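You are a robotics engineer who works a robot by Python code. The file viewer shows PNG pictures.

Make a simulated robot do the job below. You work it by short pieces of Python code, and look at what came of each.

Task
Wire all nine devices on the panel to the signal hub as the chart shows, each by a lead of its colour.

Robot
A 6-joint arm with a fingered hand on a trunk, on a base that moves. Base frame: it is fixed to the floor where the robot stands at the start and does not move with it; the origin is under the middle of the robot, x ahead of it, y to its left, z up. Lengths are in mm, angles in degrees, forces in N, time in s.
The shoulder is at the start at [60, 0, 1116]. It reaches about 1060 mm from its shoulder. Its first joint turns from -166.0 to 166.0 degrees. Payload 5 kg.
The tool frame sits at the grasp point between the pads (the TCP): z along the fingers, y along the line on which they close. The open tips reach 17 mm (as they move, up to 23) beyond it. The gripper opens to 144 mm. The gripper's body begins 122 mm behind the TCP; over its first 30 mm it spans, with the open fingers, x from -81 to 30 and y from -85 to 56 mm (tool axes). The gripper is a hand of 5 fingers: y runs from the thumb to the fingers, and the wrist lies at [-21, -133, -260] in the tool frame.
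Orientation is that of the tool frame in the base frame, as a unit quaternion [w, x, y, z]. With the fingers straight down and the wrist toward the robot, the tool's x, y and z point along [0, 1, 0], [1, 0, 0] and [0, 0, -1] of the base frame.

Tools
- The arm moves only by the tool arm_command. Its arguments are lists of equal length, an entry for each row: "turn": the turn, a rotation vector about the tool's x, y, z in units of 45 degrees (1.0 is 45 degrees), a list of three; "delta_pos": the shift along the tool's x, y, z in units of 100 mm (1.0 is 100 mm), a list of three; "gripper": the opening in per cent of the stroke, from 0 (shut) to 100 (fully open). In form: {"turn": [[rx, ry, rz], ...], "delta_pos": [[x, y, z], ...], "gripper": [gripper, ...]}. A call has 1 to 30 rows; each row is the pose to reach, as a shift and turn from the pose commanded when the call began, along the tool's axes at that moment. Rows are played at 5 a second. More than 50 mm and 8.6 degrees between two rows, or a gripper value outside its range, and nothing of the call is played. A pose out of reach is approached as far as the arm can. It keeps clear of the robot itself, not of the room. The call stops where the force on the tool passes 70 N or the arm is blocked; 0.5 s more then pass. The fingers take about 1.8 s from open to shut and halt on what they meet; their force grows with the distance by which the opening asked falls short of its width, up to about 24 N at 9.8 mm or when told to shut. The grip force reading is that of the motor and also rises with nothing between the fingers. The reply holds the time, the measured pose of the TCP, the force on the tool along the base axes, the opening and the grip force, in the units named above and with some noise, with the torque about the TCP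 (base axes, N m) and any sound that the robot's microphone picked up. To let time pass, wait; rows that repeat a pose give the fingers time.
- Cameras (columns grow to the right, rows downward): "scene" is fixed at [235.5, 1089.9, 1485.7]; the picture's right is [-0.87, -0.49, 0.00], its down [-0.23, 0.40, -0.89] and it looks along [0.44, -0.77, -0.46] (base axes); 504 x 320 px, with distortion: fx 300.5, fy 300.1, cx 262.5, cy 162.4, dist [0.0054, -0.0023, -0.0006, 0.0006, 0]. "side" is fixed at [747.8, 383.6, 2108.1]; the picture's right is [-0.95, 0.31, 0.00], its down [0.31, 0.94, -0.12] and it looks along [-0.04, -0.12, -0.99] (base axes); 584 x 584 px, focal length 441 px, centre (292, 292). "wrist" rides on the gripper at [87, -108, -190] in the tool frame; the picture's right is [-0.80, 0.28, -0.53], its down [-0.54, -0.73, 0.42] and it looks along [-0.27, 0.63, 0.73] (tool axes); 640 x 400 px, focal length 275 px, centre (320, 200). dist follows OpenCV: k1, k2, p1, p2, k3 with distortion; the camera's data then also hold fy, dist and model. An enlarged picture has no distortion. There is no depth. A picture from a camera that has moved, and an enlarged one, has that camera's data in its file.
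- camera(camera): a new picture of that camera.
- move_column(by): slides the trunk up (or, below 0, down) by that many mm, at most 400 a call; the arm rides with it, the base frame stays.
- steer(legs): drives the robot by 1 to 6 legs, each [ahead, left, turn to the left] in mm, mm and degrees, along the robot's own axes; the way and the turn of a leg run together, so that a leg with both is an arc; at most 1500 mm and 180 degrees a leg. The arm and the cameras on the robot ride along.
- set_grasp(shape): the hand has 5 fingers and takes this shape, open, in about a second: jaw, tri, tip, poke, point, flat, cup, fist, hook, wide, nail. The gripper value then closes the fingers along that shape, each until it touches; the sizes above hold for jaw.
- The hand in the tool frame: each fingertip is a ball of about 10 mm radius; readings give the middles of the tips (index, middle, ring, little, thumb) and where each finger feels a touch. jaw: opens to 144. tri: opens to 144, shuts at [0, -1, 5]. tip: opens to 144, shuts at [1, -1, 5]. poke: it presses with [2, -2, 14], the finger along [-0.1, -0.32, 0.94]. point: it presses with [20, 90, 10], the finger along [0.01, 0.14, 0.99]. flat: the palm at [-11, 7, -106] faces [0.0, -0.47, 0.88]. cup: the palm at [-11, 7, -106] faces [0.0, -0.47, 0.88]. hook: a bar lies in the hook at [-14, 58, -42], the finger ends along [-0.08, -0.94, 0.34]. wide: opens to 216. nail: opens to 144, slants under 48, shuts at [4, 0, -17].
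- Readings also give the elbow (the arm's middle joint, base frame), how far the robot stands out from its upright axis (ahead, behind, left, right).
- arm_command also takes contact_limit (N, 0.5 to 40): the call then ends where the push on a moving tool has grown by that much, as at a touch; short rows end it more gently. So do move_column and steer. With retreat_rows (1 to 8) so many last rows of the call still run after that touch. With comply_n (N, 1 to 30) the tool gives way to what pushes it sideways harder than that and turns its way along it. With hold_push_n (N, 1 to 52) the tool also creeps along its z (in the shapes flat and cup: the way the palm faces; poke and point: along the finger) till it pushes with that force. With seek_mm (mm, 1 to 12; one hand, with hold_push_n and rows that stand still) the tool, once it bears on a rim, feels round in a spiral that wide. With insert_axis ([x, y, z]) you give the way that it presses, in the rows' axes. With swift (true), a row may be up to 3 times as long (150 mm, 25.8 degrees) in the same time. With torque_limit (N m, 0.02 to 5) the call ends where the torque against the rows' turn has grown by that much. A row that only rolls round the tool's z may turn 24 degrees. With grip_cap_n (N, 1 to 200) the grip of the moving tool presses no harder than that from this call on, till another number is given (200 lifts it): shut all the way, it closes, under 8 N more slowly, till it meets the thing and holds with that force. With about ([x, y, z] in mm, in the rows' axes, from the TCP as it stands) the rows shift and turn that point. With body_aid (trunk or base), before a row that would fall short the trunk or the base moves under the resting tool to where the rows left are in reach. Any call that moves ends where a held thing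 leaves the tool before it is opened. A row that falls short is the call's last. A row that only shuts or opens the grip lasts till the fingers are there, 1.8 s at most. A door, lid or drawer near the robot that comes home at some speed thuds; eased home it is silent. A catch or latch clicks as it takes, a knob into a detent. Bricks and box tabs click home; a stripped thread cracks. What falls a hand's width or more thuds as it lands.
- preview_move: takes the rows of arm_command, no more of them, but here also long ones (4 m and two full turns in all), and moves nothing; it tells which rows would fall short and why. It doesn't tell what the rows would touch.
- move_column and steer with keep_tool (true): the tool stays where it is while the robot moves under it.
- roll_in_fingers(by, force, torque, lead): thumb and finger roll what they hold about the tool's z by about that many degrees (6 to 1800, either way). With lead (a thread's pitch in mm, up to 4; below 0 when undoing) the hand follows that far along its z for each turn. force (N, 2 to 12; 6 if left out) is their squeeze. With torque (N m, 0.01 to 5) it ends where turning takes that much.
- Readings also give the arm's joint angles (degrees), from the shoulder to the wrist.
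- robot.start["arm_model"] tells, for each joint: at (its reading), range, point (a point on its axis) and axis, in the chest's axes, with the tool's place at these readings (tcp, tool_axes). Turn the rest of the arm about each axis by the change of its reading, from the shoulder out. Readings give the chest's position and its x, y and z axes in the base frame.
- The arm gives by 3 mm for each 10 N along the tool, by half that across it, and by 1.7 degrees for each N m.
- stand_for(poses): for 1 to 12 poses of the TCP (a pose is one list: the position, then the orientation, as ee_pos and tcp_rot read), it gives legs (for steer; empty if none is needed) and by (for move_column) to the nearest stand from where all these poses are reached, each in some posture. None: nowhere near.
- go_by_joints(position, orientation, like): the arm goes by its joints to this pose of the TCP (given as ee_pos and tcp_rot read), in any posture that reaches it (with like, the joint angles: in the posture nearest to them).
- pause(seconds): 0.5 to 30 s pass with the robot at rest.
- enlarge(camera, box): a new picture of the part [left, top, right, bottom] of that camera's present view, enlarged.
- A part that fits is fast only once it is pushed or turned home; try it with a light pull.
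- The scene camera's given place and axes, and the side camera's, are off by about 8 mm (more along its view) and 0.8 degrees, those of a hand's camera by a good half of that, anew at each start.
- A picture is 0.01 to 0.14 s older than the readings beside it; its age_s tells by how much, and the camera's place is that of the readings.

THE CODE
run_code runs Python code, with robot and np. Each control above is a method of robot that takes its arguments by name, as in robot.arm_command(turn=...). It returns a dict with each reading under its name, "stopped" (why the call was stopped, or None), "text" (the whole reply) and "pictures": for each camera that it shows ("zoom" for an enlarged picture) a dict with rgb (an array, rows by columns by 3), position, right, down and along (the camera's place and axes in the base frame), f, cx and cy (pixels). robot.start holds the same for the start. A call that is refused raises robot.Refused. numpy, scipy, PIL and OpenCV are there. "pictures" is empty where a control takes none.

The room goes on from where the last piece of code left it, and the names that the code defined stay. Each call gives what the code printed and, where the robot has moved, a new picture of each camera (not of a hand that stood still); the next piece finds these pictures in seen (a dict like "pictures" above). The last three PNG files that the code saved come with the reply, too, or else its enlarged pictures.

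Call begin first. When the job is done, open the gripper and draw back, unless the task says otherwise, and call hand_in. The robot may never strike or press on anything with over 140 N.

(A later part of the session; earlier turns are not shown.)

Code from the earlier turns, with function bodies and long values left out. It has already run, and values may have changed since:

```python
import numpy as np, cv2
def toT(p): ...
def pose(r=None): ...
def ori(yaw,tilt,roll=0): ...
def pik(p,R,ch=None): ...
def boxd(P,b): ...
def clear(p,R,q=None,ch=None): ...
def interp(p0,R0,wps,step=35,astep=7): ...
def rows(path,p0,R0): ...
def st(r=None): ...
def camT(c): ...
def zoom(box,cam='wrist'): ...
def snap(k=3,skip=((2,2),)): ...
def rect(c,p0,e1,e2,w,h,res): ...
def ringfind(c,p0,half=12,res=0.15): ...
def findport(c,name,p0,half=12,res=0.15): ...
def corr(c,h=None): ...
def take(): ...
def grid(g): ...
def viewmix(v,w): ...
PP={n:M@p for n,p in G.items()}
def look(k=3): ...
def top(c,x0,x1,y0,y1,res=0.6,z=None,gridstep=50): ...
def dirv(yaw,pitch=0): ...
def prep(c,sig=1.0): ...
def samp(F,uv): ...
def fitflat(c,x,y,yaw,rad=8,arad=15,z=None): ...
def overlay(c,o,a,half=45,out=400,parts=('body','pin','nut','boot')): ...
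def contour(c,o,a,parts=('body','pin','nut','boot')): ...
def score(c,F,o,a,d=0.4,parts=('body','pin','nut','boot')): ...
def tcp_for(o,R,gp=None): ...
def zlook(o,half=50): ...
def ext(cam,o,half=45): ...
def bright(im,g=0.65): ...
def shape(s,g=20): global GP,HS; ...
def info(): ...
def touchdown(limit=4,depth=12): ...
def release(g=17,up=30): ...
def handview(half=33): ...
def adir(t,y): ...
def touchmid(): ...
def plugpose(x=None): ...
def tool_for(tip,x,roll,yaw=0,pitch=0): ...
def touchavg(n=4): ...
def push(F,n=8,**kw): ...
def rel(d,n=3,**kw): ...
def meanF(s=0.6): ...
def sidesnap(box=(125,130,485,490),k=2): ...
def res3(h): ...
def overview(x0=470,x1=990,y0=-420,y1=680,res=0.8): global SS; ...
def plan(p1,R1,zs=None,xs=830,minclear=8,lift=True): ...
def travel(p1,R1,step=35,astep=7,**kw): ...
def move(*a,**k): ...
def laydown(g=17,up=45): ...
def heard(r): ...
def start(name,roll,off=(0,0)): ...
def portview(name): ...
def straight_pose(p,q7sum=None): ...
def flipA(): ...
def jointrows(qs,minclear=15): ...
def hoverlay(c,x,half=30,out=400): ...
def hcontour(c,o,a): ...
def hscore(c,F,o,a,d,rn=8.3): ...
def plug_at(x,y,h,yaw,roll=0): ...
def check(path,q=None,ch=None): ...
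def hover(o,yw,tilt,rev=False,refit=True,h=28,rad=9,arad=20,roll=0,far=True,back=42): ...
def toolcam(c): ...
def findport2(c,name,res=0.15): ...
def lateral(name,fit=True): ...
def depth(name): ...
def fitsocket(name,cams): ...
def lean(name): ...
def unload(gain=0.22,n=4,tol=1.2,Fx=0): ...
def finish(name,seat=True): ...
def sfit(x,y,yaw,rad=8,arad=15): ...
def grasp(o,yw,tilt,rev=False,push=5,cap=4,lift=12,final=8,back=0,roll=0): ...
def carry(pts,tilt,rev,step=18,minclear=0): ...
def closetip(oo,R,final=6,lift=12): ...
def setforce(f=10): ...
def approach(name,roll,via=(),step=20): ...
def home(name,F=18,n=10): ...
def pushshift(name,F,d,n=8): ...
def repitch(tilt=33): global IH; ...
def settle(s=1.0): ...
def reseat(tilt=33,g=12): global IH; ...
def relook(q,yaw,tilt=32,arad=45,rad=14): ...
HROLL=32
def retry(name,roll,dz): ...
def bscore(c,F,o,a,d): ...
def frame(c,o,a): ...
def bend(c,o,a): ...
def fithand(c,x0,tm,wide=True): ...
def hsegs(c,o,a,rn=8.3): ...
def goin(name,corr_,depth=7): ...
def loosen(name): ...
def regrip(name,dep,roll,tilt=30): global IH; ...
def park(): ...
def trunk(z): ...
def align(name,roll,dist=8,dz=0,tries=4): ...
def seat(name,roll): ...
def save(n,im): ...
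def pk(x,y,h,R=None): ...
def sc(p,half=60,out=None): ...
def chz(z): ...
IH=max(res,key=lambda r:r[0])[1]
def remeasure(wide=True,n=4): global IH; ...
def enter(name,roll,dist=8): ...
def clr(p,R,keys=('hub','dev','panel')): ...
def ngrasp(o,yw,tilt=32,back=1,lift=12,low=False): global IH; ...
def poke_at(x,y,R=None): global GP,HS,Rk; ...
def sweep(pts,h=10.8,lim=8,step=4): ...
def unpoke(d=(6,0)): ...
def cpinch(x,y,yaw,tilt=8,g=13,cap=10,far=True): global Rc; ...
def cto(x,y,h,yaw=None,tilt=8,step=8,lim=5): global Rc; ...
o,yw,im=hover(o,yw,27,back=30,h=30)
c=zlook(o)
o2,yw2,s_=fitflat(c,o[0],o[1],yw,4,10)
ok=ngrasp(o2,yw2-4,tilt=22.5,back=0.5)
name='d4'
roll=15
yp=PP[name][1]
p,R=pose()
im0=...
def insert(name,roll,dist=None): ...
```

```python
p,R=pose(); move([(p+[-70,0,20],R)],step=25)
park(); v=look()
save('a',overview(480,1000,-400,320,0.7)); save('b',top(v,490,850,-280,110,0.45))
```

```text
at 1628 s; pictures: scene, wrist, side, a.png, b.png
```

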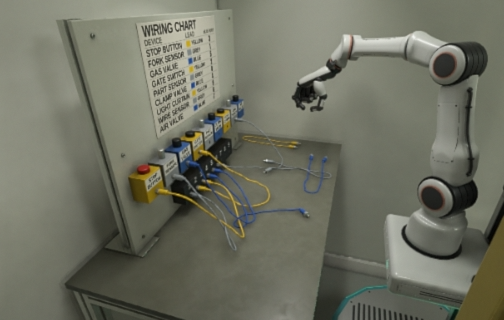

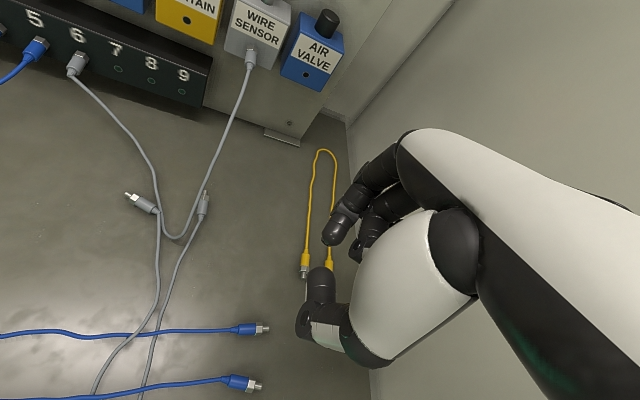

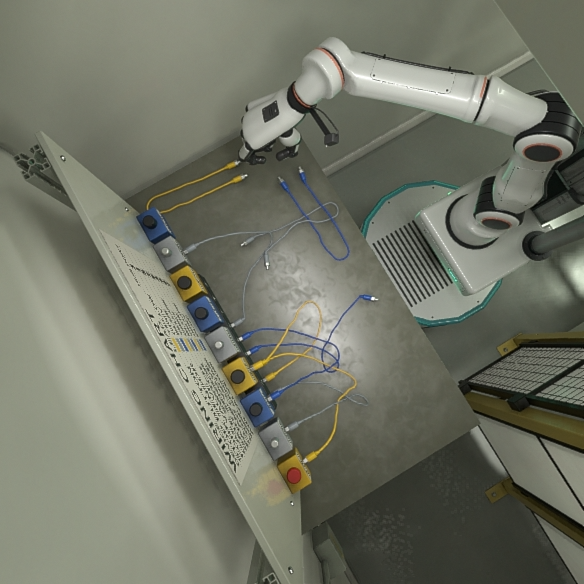

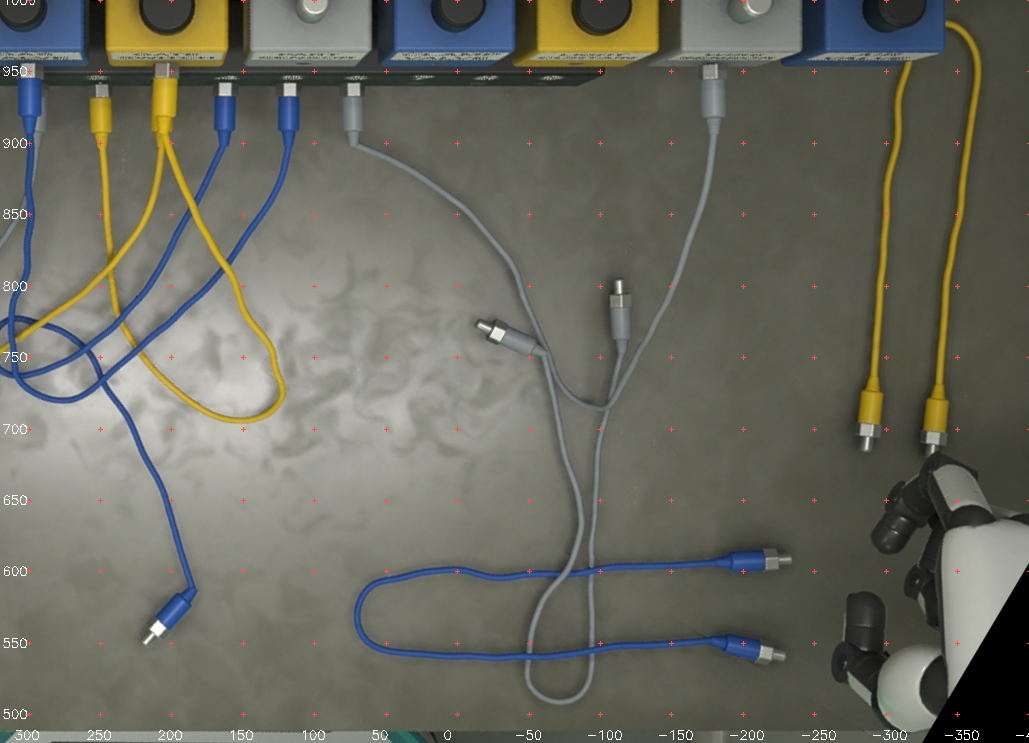

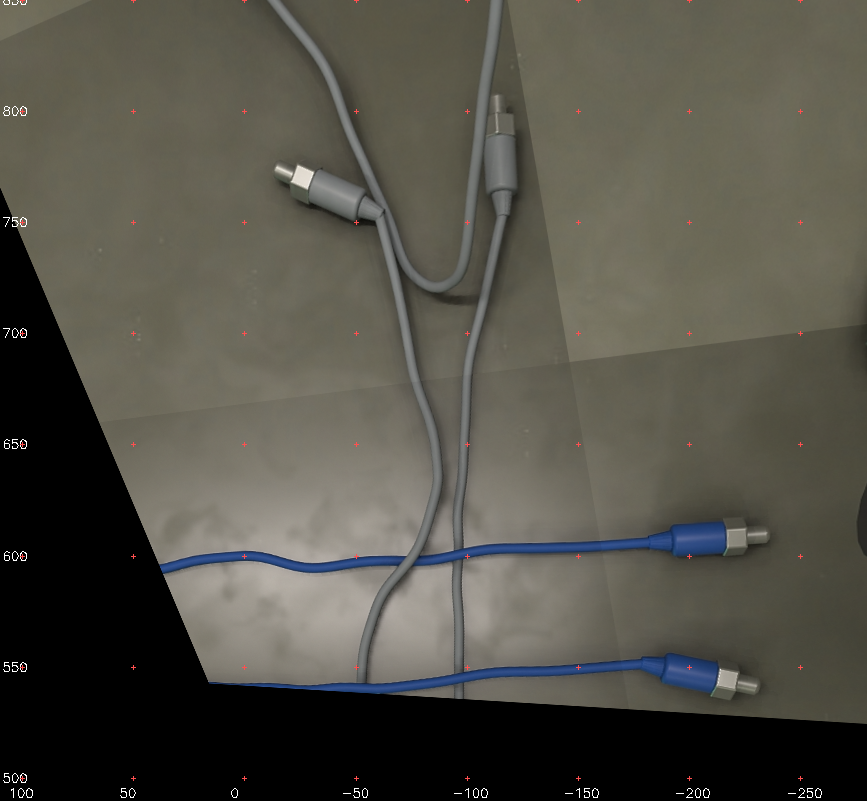

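```python
poke_at(622,168,ori(115,0))
sweep(((622,220),(620,275)),h=11.2)
p,R=pose(); move([(p+[0,-6,6],R),(p+[0,-6,50],R)],step=20,force=True)
move([pk(572,40,50),pk(572,40,25)],step=25,minclear=-20); settle(0.5)
move([pk(572,40,9)],step=2,force=True,contact_limit=2.5); settle(0.5)
ims=[]
for Ps in (((570,100),),((560,160),)):
    sweep(Ps,h=11.0); ims.append(sc([620,0,875],160))
save('b',np.vstack(ims))
```

```text
ball [622.58 167.74 871.59] 11.6
ball [620.2 276.9 869.1] F [-0.4 -0.2  0.9] 
ball [571.   99.1 873.2] F [-1.3 -1.   3.4] 
ball [558.6 161.5 872. ] F [ 0.5 -1.7  4.8]
at 1666 s; pictures: scene, wrist, side, b.png
```

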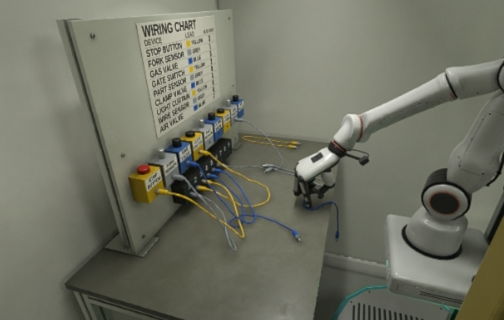

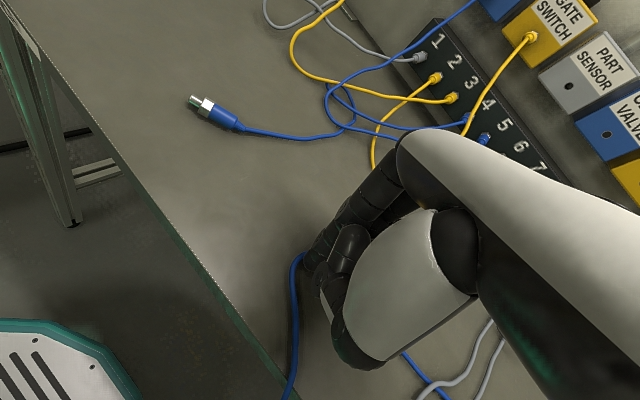

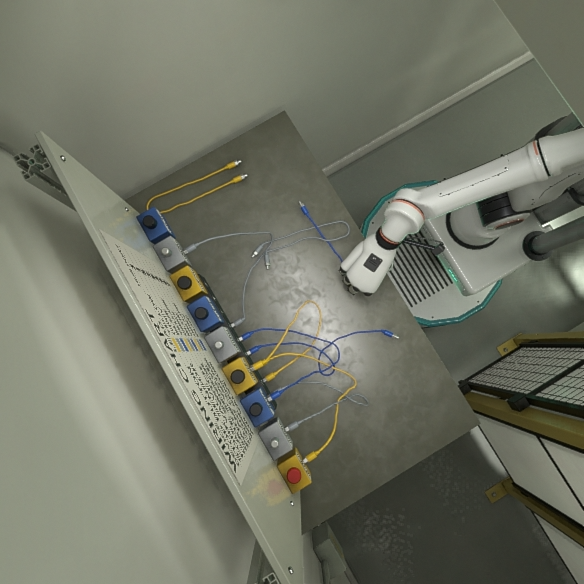

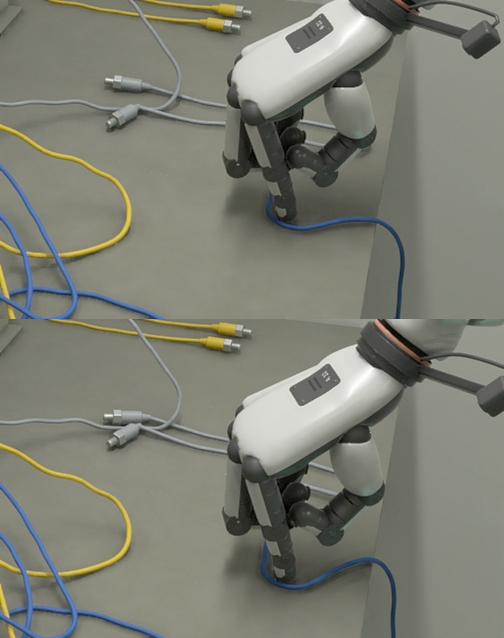

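```python
ims=[sc([560,80,830],170)]
for Ps in (((600,158),),((650,142),)):
    sweep(Ps,h=10.8,step=3,lim=10); ims.append(sc([580,60,830],170))
save('b',np.vstack(ims))
```

```text
ball [600.5 158.2 870.9] F [-2.7 -0.4  5.8] 
ball [648.7 140.3 871.1] F [-2.7  0.7  7.3]
at 1683 s; pictures: scene, wrist, side, b.png
```

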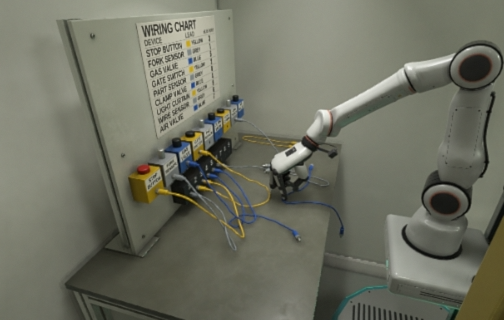

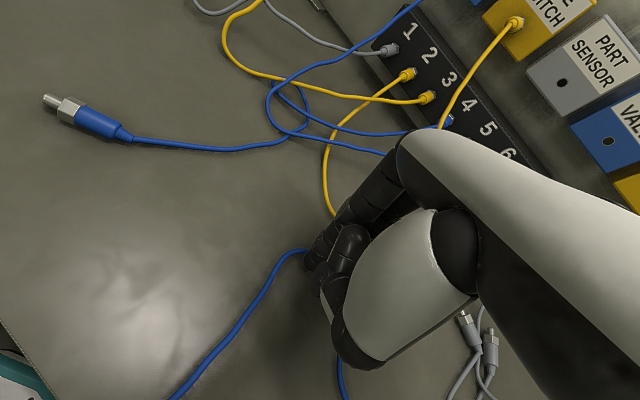

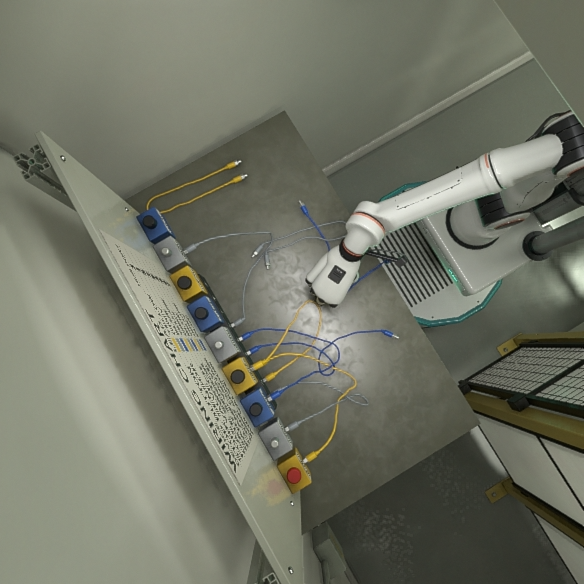

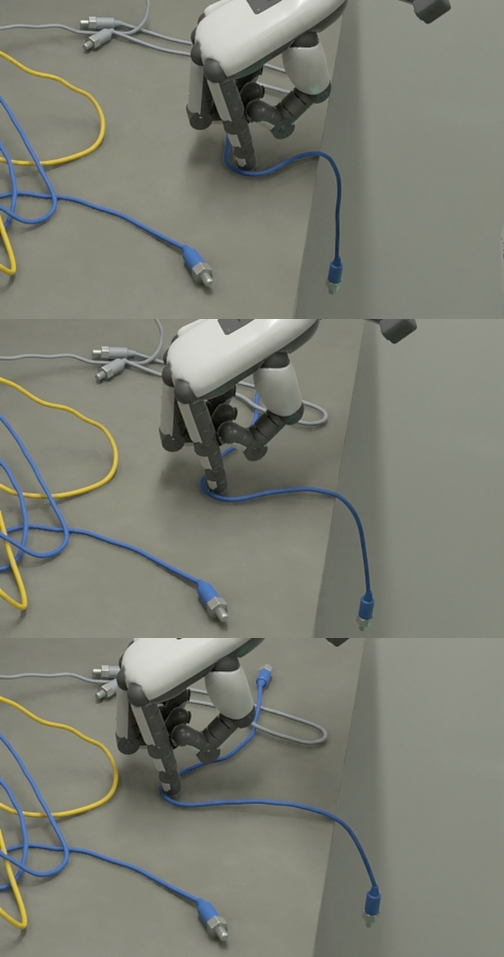

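```python
ims=[]
for Ps in (((700,120),),((752,96),),((805,72),)):
    sweep(Ps,h=11.0,step=3,lim=10); ims.append(sc([620,40,840],190))
save('b',np.vstack(ims))
```

```text
ball [700.9 120.3 870.7] F [-2.6 -0.1  6.6] 
ball [751.   95.8 870.7] F [-2.8  1.3  7.4] 
ball [808.5  73.8 871.2] F [-1.2  1.   4.7]
at 1702 s; pictures: scene, wrist, side, b.png
```

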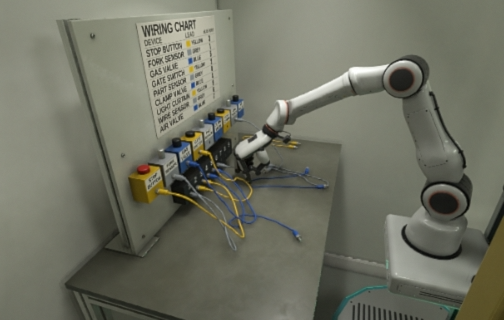

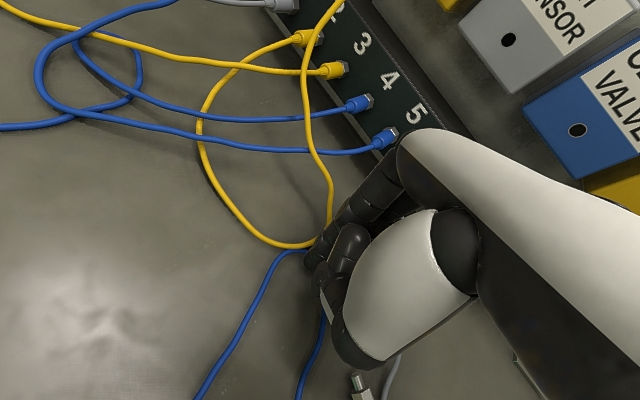

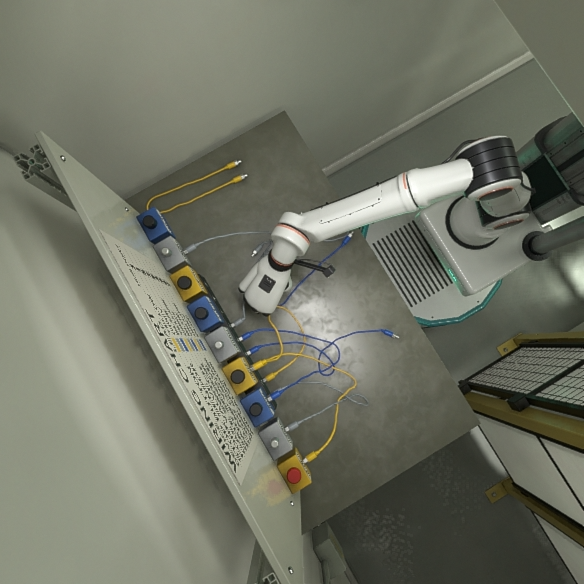

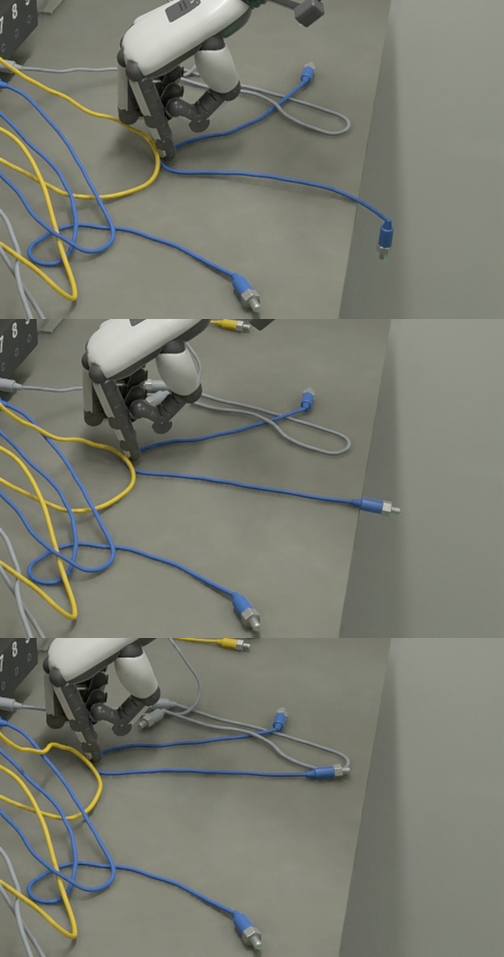

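```python
ims=[]
sweep(((822,55),(830,35)),h=11.0,step=3,lim=10); ims.append(sc([660,40,860],190))
sweep(((818,32),),h=11.5,step=3,lim=10); ims.append(sc([660,40,860],190))
p,R=pose(); move([(p+[0,0,12],R)],step=3,force=True); settle(1.0); ims.append(sc([660,40,860],190))
save('b',np.vstack(ims))
```

```text
ball [828.5  35.9 872.5] F [0.2 1.2 4.9] 
ball [817.9  32.1 872.3] F [1.7 1.1 6.1]
at 1715 s; pictures: scene, wrist, side, b.png
```

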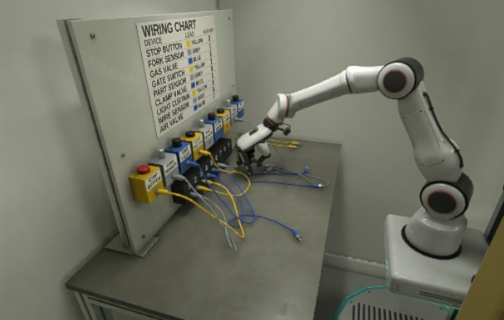

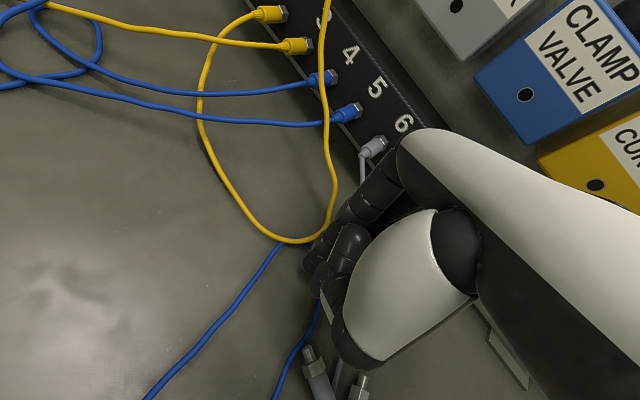

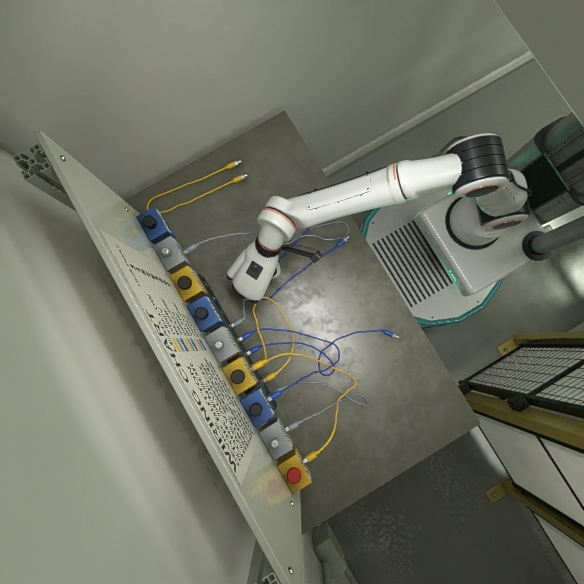

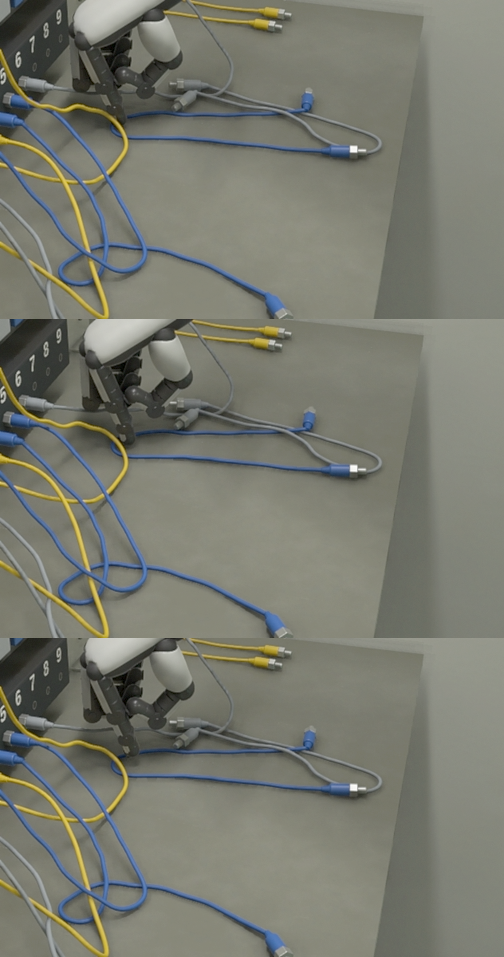

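```python
p,R=pose(); move([(p+[-15,-15,30],R),(p+[-60,-40,120],R)],step=10,force=True,contact_limit=5); settle(0.5); st()
save('c',sc([740,60,900],170))
shape('nail',15); park(); v=look()
save('a',overview(480,1000,-400,400,0.75)); save('b',top(v,490,880,-220,130,0.45))
```

```text
t 1721.6 p [ 753.6  -12.1 1004.4] F [-0.8 -0.3  0.9] w 0.2 gf 0.2 q [28, 15, 0, 90, 17, 66, -86]
at 1730 s; pictures: scene, wrist, side, c.png, a.png, b.png
```

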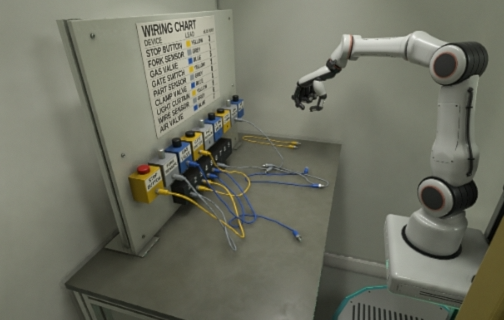

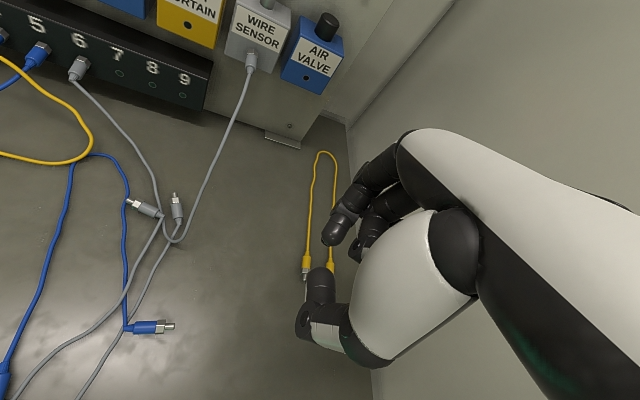

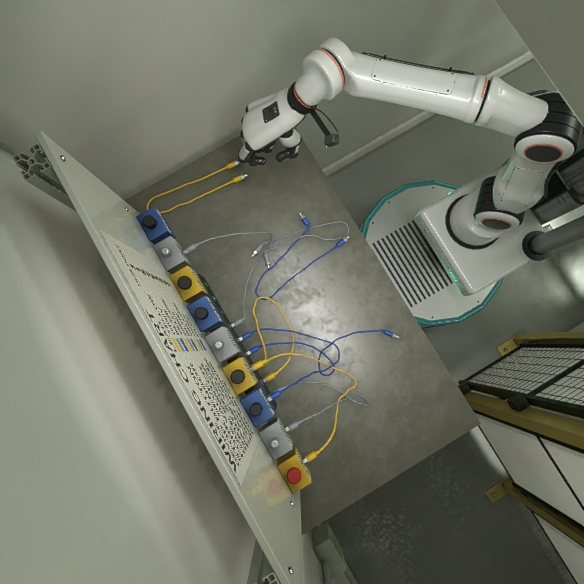

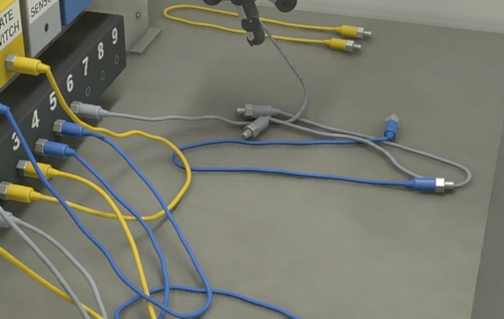

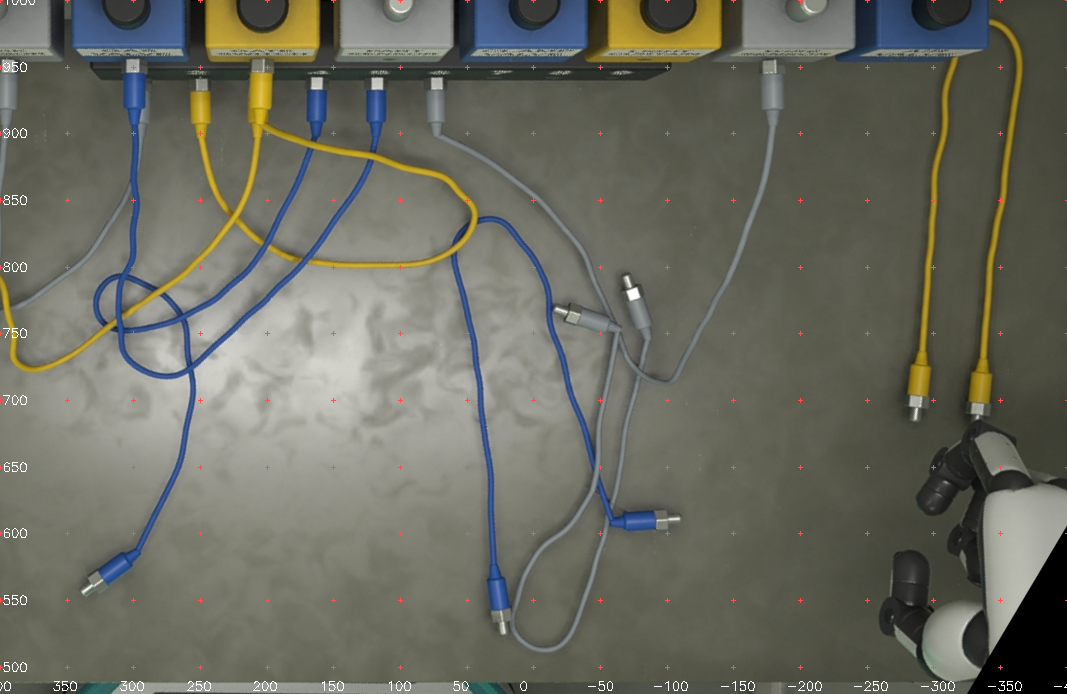

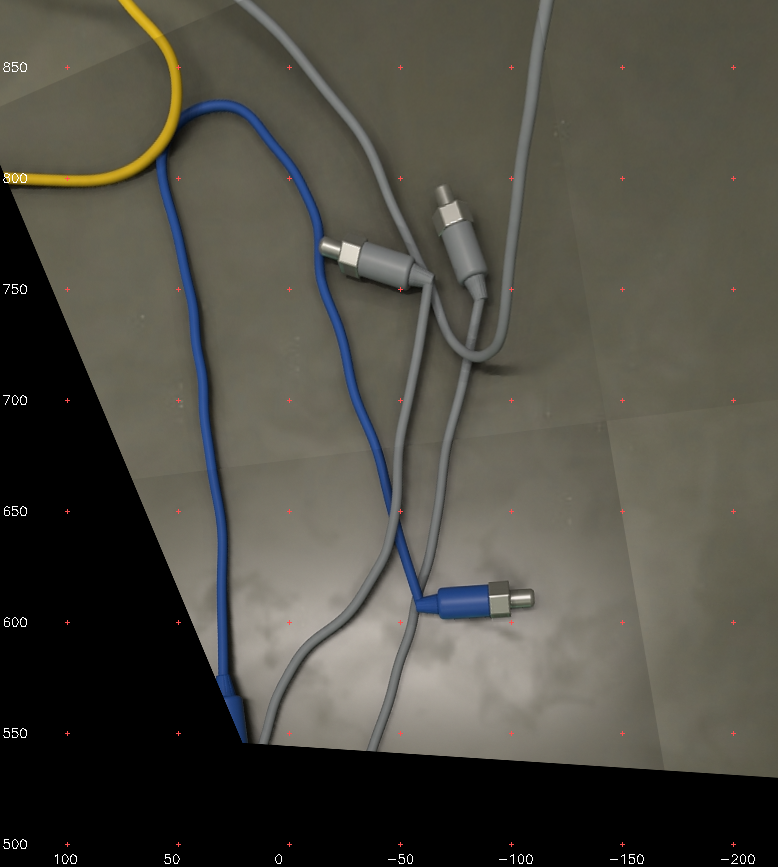

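```python
o,yw,_=fitflat(v,609,-79,-87,6,15); print(o,yw)
for gy in (-87,-80,-75):
  R=ori(gy,31)
  for z in (1000,1060,1115,1170): print(gy,z,pik(tcp_for(o,R),R,ch=chz(z))[:1], pik(tcp_for(o-dirv(gy)*35+[0,0,50],R),R,ch=chz(z))[:1])
```

```text
[609.24 -78.6  867.5 ] -85.81973055482997
-87 1000 [([9, 32, 95, -67, 108, 155], 17)] [([5, 27, 95, -69, 117, 150], 22)]
-87 1060 [([9, 38, 96, -63, 101, 162], 10)] [([5, 32, 97, -65, 108, 158], 14)]
-87 1115 [([9, 43, 95, -61, 95, 167], 5)] [([5, 37, 97, -62, 102, 164], 8)]
-87 1170 [([9, 50, 94, -60, 90, 172], 0)] [([5, 43, 97, -59, 95, 170], 2)]
-80 1000 [([7, 29, 100, -68, 103, 155], 17)] [([4, 24, 100, -69, 111, 150], 22)]
-80 1060 [([7, 35, 101, -65, 96, 162], 10)] [([4, 29, 102, -66, 103, 158], 14)]
-80 1115 [([7, 41, 100, -63, 90, 167], 5)] [([4, 34, 103, -63, 96, 164], 8)]
-80 1170 [([7, 47, 98, -62, 85, 172], 0)] [([4, 40, 102, -61, 90, 170], 2)]
-75 1000 [([7, 27, 103, -68, 99, 155], 17)] [([3, 21, 104, -70, 107, 150], 22)]
-75 1060 [([7, 33, 104, -66, 92, 162], 10)] [([3, 26, 106, -66, 99, 158], 14)]
-75 1115 [([7, 39, 103, -65, 86, 168], 4)] [([3, 32, 107, -64, 92, 165], 7)]
-75 1170 [([7, 46, 102, -64, 81, 173], -1)] [([3, 38, 106, -63, 86, 171], 1)]
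at 1730 s; pictures: none, as the robot has not moved
```

```python
travel([640,-80,1000],ori(0,25)); travel([620,-50,970],ori(-45,28))
gy=yw+5
R=ori(gy,30)
move([(tcp_for(o-dirv(gy)*30+[0,0,55],R),R)],step=20,astep=6)
move([(tcp_for(o-dirv(gy)*30+[0,0,30],R),R)],step=15,minclear=-3); settle(0.8)
c=zlook(o); o,yw,s_=fitflat(c,o[0],o[1],yw,8,15); print(o,yw,s_); save('b',overlay(c,o,dirv(yw),out=400)); st()
ok=ngrasp(o,yw+3,tilt=30,back=0.5); print(ok)
if ok:
    print(setforce()); save('a',remeasure(n=3))
```

```text
[610.21 -79.31 867.5 ] -87.0170320884039 1.0288398936660823
t 1739.3 p [605.5 -54.9 881.3] F [-0.8  0.2 -0.3] w 22.6 gf 0.0 q [5, 25, 0, 100, -67, 108, 151]
pinch centre [609.98 -77.06 871.08] err [-1.76  0.01] None
  w 6.6 gf 9.3 touch [[4.2, 5.2, -14.1], None, None, None, [3.2, -7.7, -15.0]] meanF [-0.3 -0.  -0.2] snd []
True
9.3
  bend -2.8 +- 0.7 k 0.69 in hand [  3.21  -1.91 -12.69  28.28  -3.5 ] 1.01 touch [  3.6  -1.4 -14.7] 13.2 w 6.6 9.1
at 1753 s; pictures: scene, wrist, side, b.png, a.png
```

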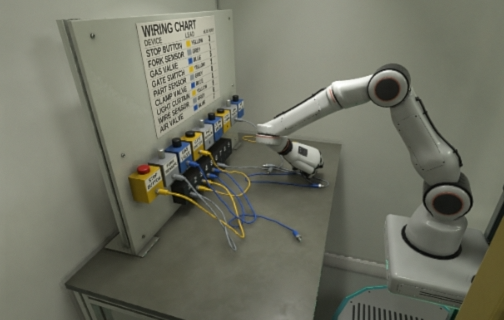

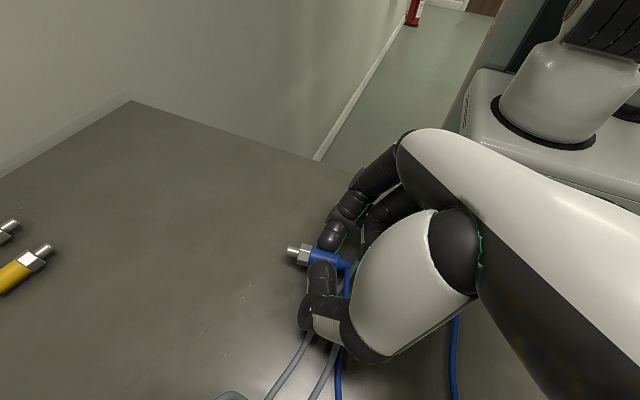

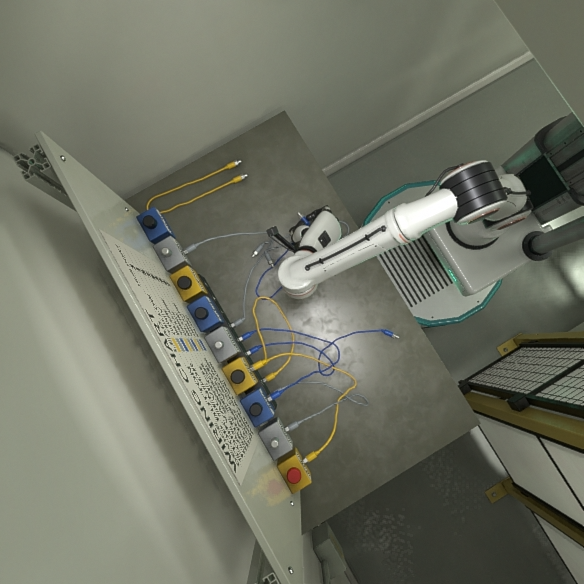

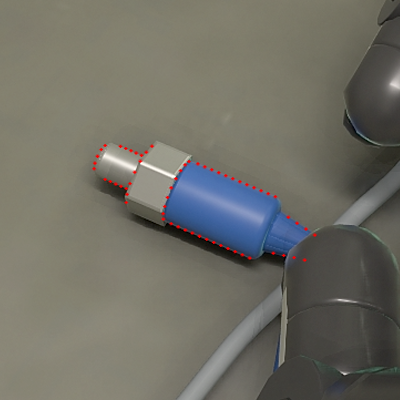

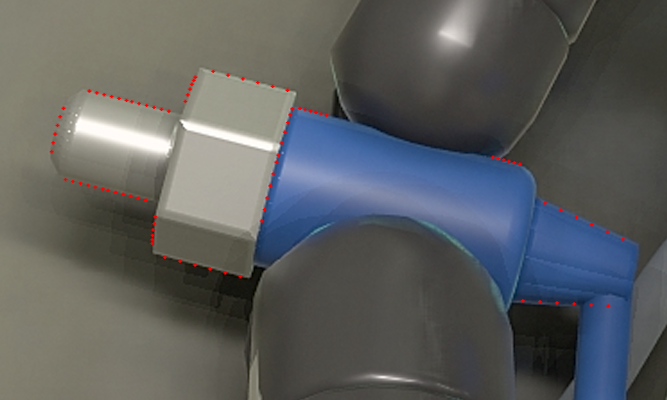

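```python
ims=[]
for Ps in (((620,-85,50,-80),(660,-90,120,-55)),((710,-80,200,-30,5),),((760,-40,260,-10,15),)):
    move([plug_at(*P) for P in Ps],step=12,astep=5,minclear=0); settle(0.6); info(); ims.append(sc([690,-10,930],170))
save('b',np.vstack(ims))
```

```text
w 6.7 gf 11.9 touch [[4.4, 4.7, -13.3], None, None, None, [2.5, -8.6, -15.2]] meanF [-0.1  0.1 -0.4] snd []
  w 6.7 gf 15.4 touch [[3.9, 4.4, -13.3], None, None, None, [3.2, -7.1, -15.1]] meanF [-0.1 -0.1 -0.3] snd []
  w 6.3 gf 16.3 touch [[4.2, 6.3, -14.1], None, None, None, [3.4, -8.7, -15.4]] meanF [ 0.2  0.1 -0.4] snd []
at 1762 s; pictures: scene, wrist, side, b.png
```

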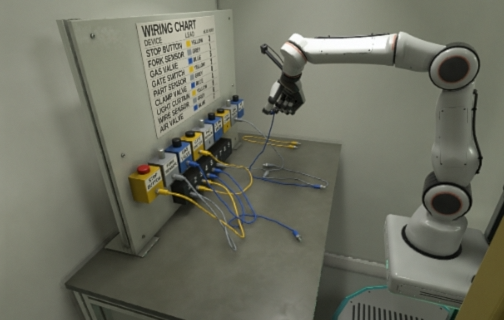

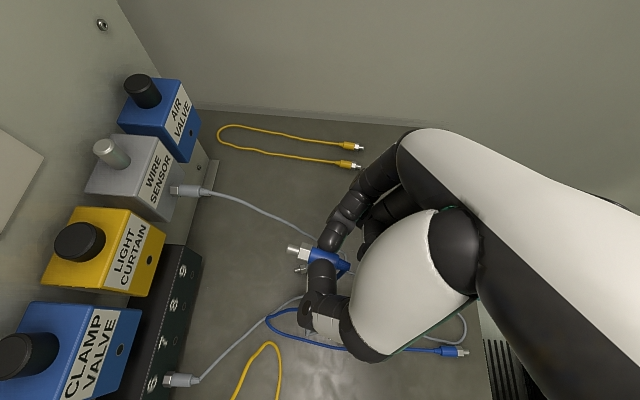

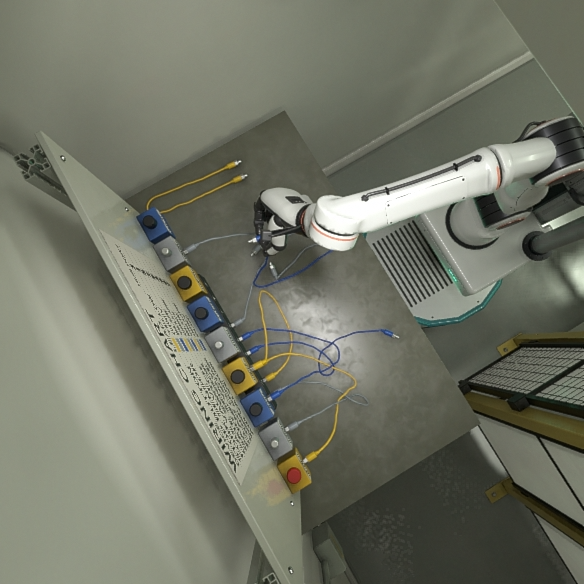

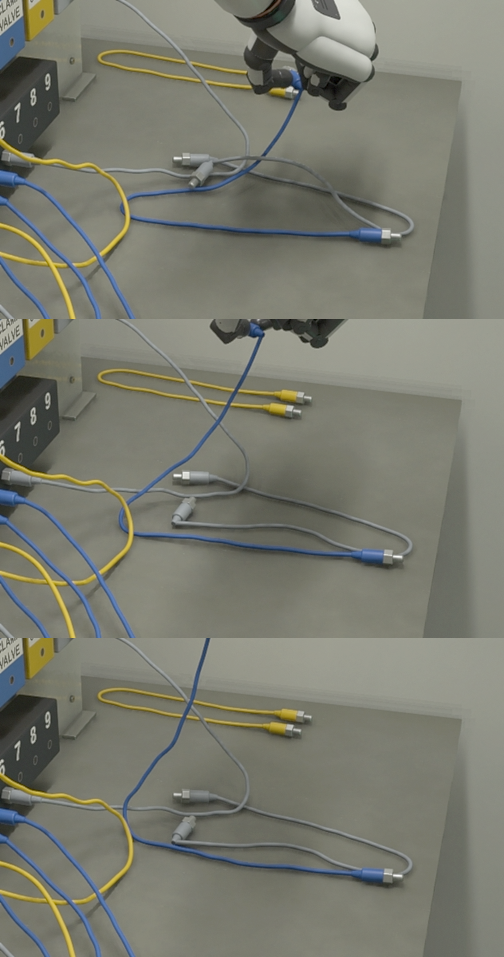

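```python
name='h7'; roll=HROLL; yp=PP[name][1]
print(setforce()); ims=[]
for Ps in (((720,60,290,0,15),(690,150,290,0,15)),((700,140,200,0,20),(750,90,150,0,25)),((810,yp-10,130,-5,roll),)):
    move([plug_at(*P) for P in Ps],step=14,astep=5,minclear=0); settle(0.6); info(); ims.append(sc([690,60,930],170))
save('b',np.vstack(ims))
```

```text
8.2
  w 6.4 gf 8.9 touch [[4.3, 5.6, -14.0], None, None, None, [3.2, -7.6, -15.0]] meanF [-0.2  0.2  0. ] snd []
  w 6.4 gf 10.2 touch [[2.9, 5.1, -14.2], None, None, None, [1.4, -8.0, -15.2]] meanF [ 0.1 -0.1 -0.4] snd []
  w 6.4 gf 10.4 touch [[4.5, 4.4, -13.7], None, None, None, [2.6, -7.5, -15.1]] meanF [-0.2  0.4 -0. ] snd []
at 1776 s; pictures: scene, wrist, side, b.png
```

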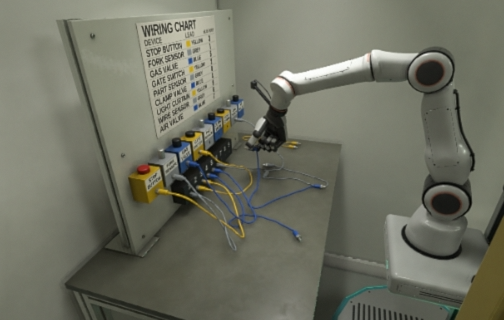

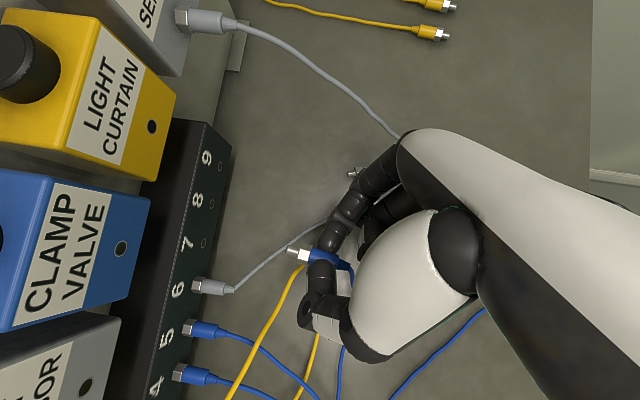

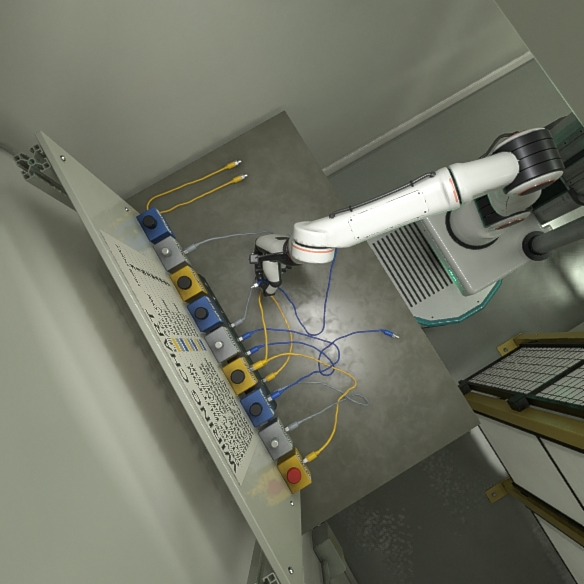

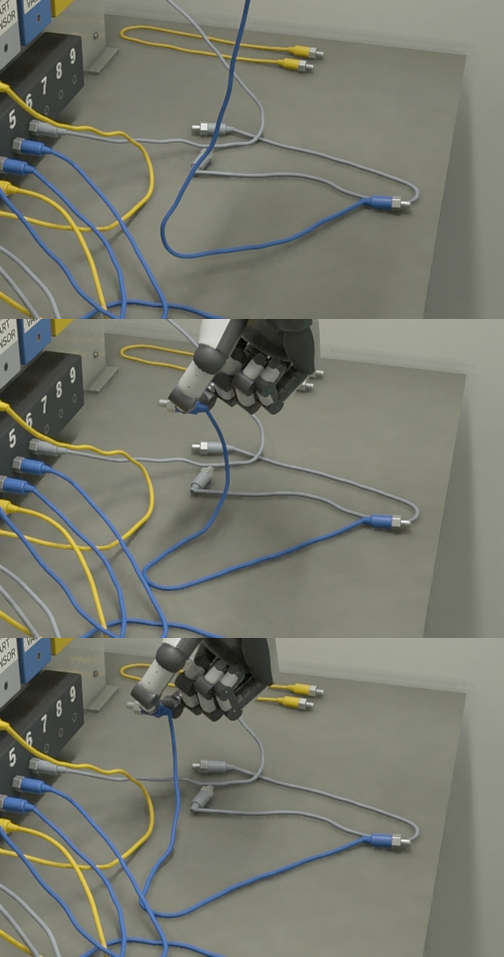

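```python
def approach2(name,roll,via=(),d=26):
    port=PP[name]
    move(list(via)+[tool_for(port+[-60,0,40],IH,roll),tool_for(port+[-d-2,0,22],IH,roll)],step=14,astep=5,minclear=0)
    move([tool_for(port+[-d,0,0],IH,roll)],step=5,minclear=0,contact_limit=4); settle(0.5); info()
    setforce(); return remeasure(n=3)
save('a',approach2(name,roll)); save('c',portview(name)); save('b',sc(PP[name]+[-50,0,-20],80))
```

```text
w 6.4 gf 10.2 touch [[4.6, 4.9, -14.1], None, None, None, [3.1, -7.8, -14.8]] meanF [-0.3 -0.1 -0.2] snd []
  bend -4.0 +- 0.7 k 0.68 in hand [  3.3   -1.98 -12.37  28.32  -1.19] 0.97 touch [  3.5   -1.55 -14.35] 13.3 w 6.4 9.9
at 1781 s; pictures: scene, wrist, side, a.png, c.png, b.png
```

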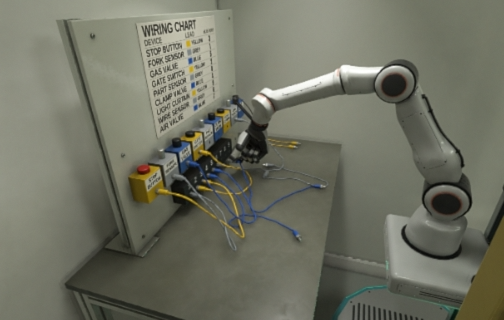

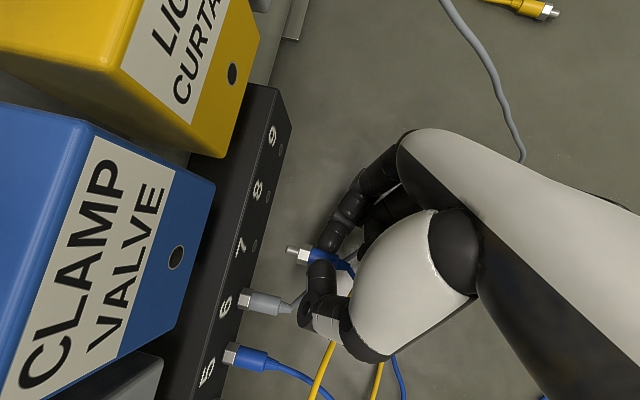

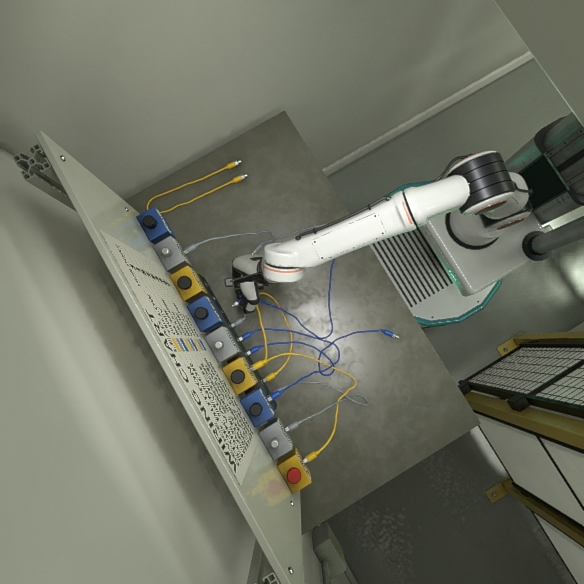

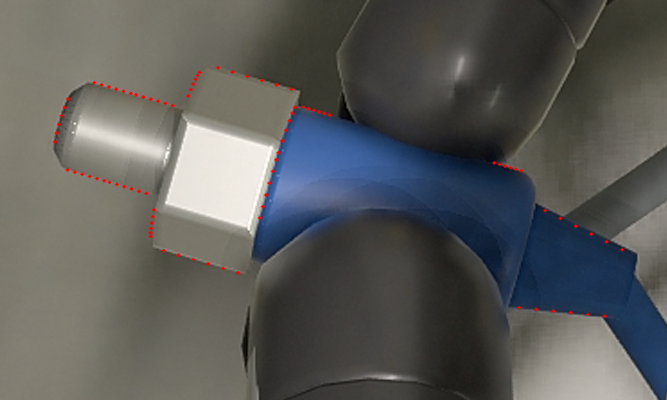

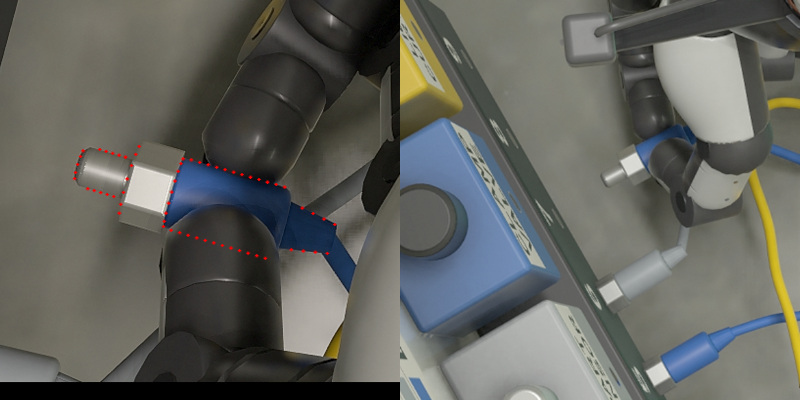

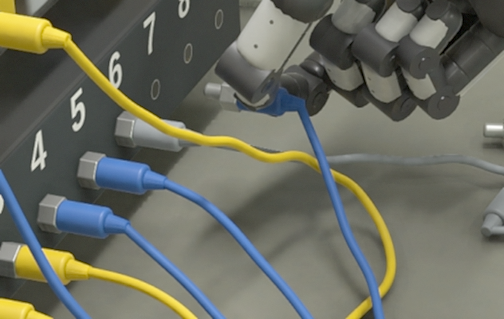

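```python
print(insert(name,roll))
```

```text
clear [('hub', 6.6, 3), ('dev', 25.6, 4), ('panel', 56.5, 18)] (6.6, 'hub', 3)
  bend -2.8 +- 0.7 k 0.66 in hand [  3.14  -1.98 -12.74  28.25  -3.38] 0.95 touch [  3.5   -1.4  -14.95] 13.8 w 7.4 10.3
 lateral 1.50 along [-0.    1.    0.07] score 0.6 port seen [0.   0.14 2.97] tip [-8.91  1.82  0.57] dir [1.   0.04 0.03]
after [ 4.76 -0.3   0.07] F [-4.16  0.44  0.21]  []
 deepen [ 8.68 -1.17  0.26] [-7.13 -0.21 -0.4 ] []
entered True
  w 6.4 gf 16.2 touch [[2.7, 4.6, -14.9], None, None, None, [2.7, -7.3, -13.6]] meanF [-6.6  0.2  0.2] snd []
 push [16.43 -1.26  0.83] [-19.31  -0.07  -0.1 ] ['heard: snap'] None
  w 6.6 gf 24.3 touch [[6.1, 5.7, -9.6], None, None, None, [0.8, -7.7, -15.4]] meanF [-24.1   0.1  -2.1] snd ['heard: snap']
snap True
 pull [-12.99  -2.32  -5.92] moved -9.1 LOOSE
False
at 1793 s; pictures: scene, wrist, side, b.png, c.png
```

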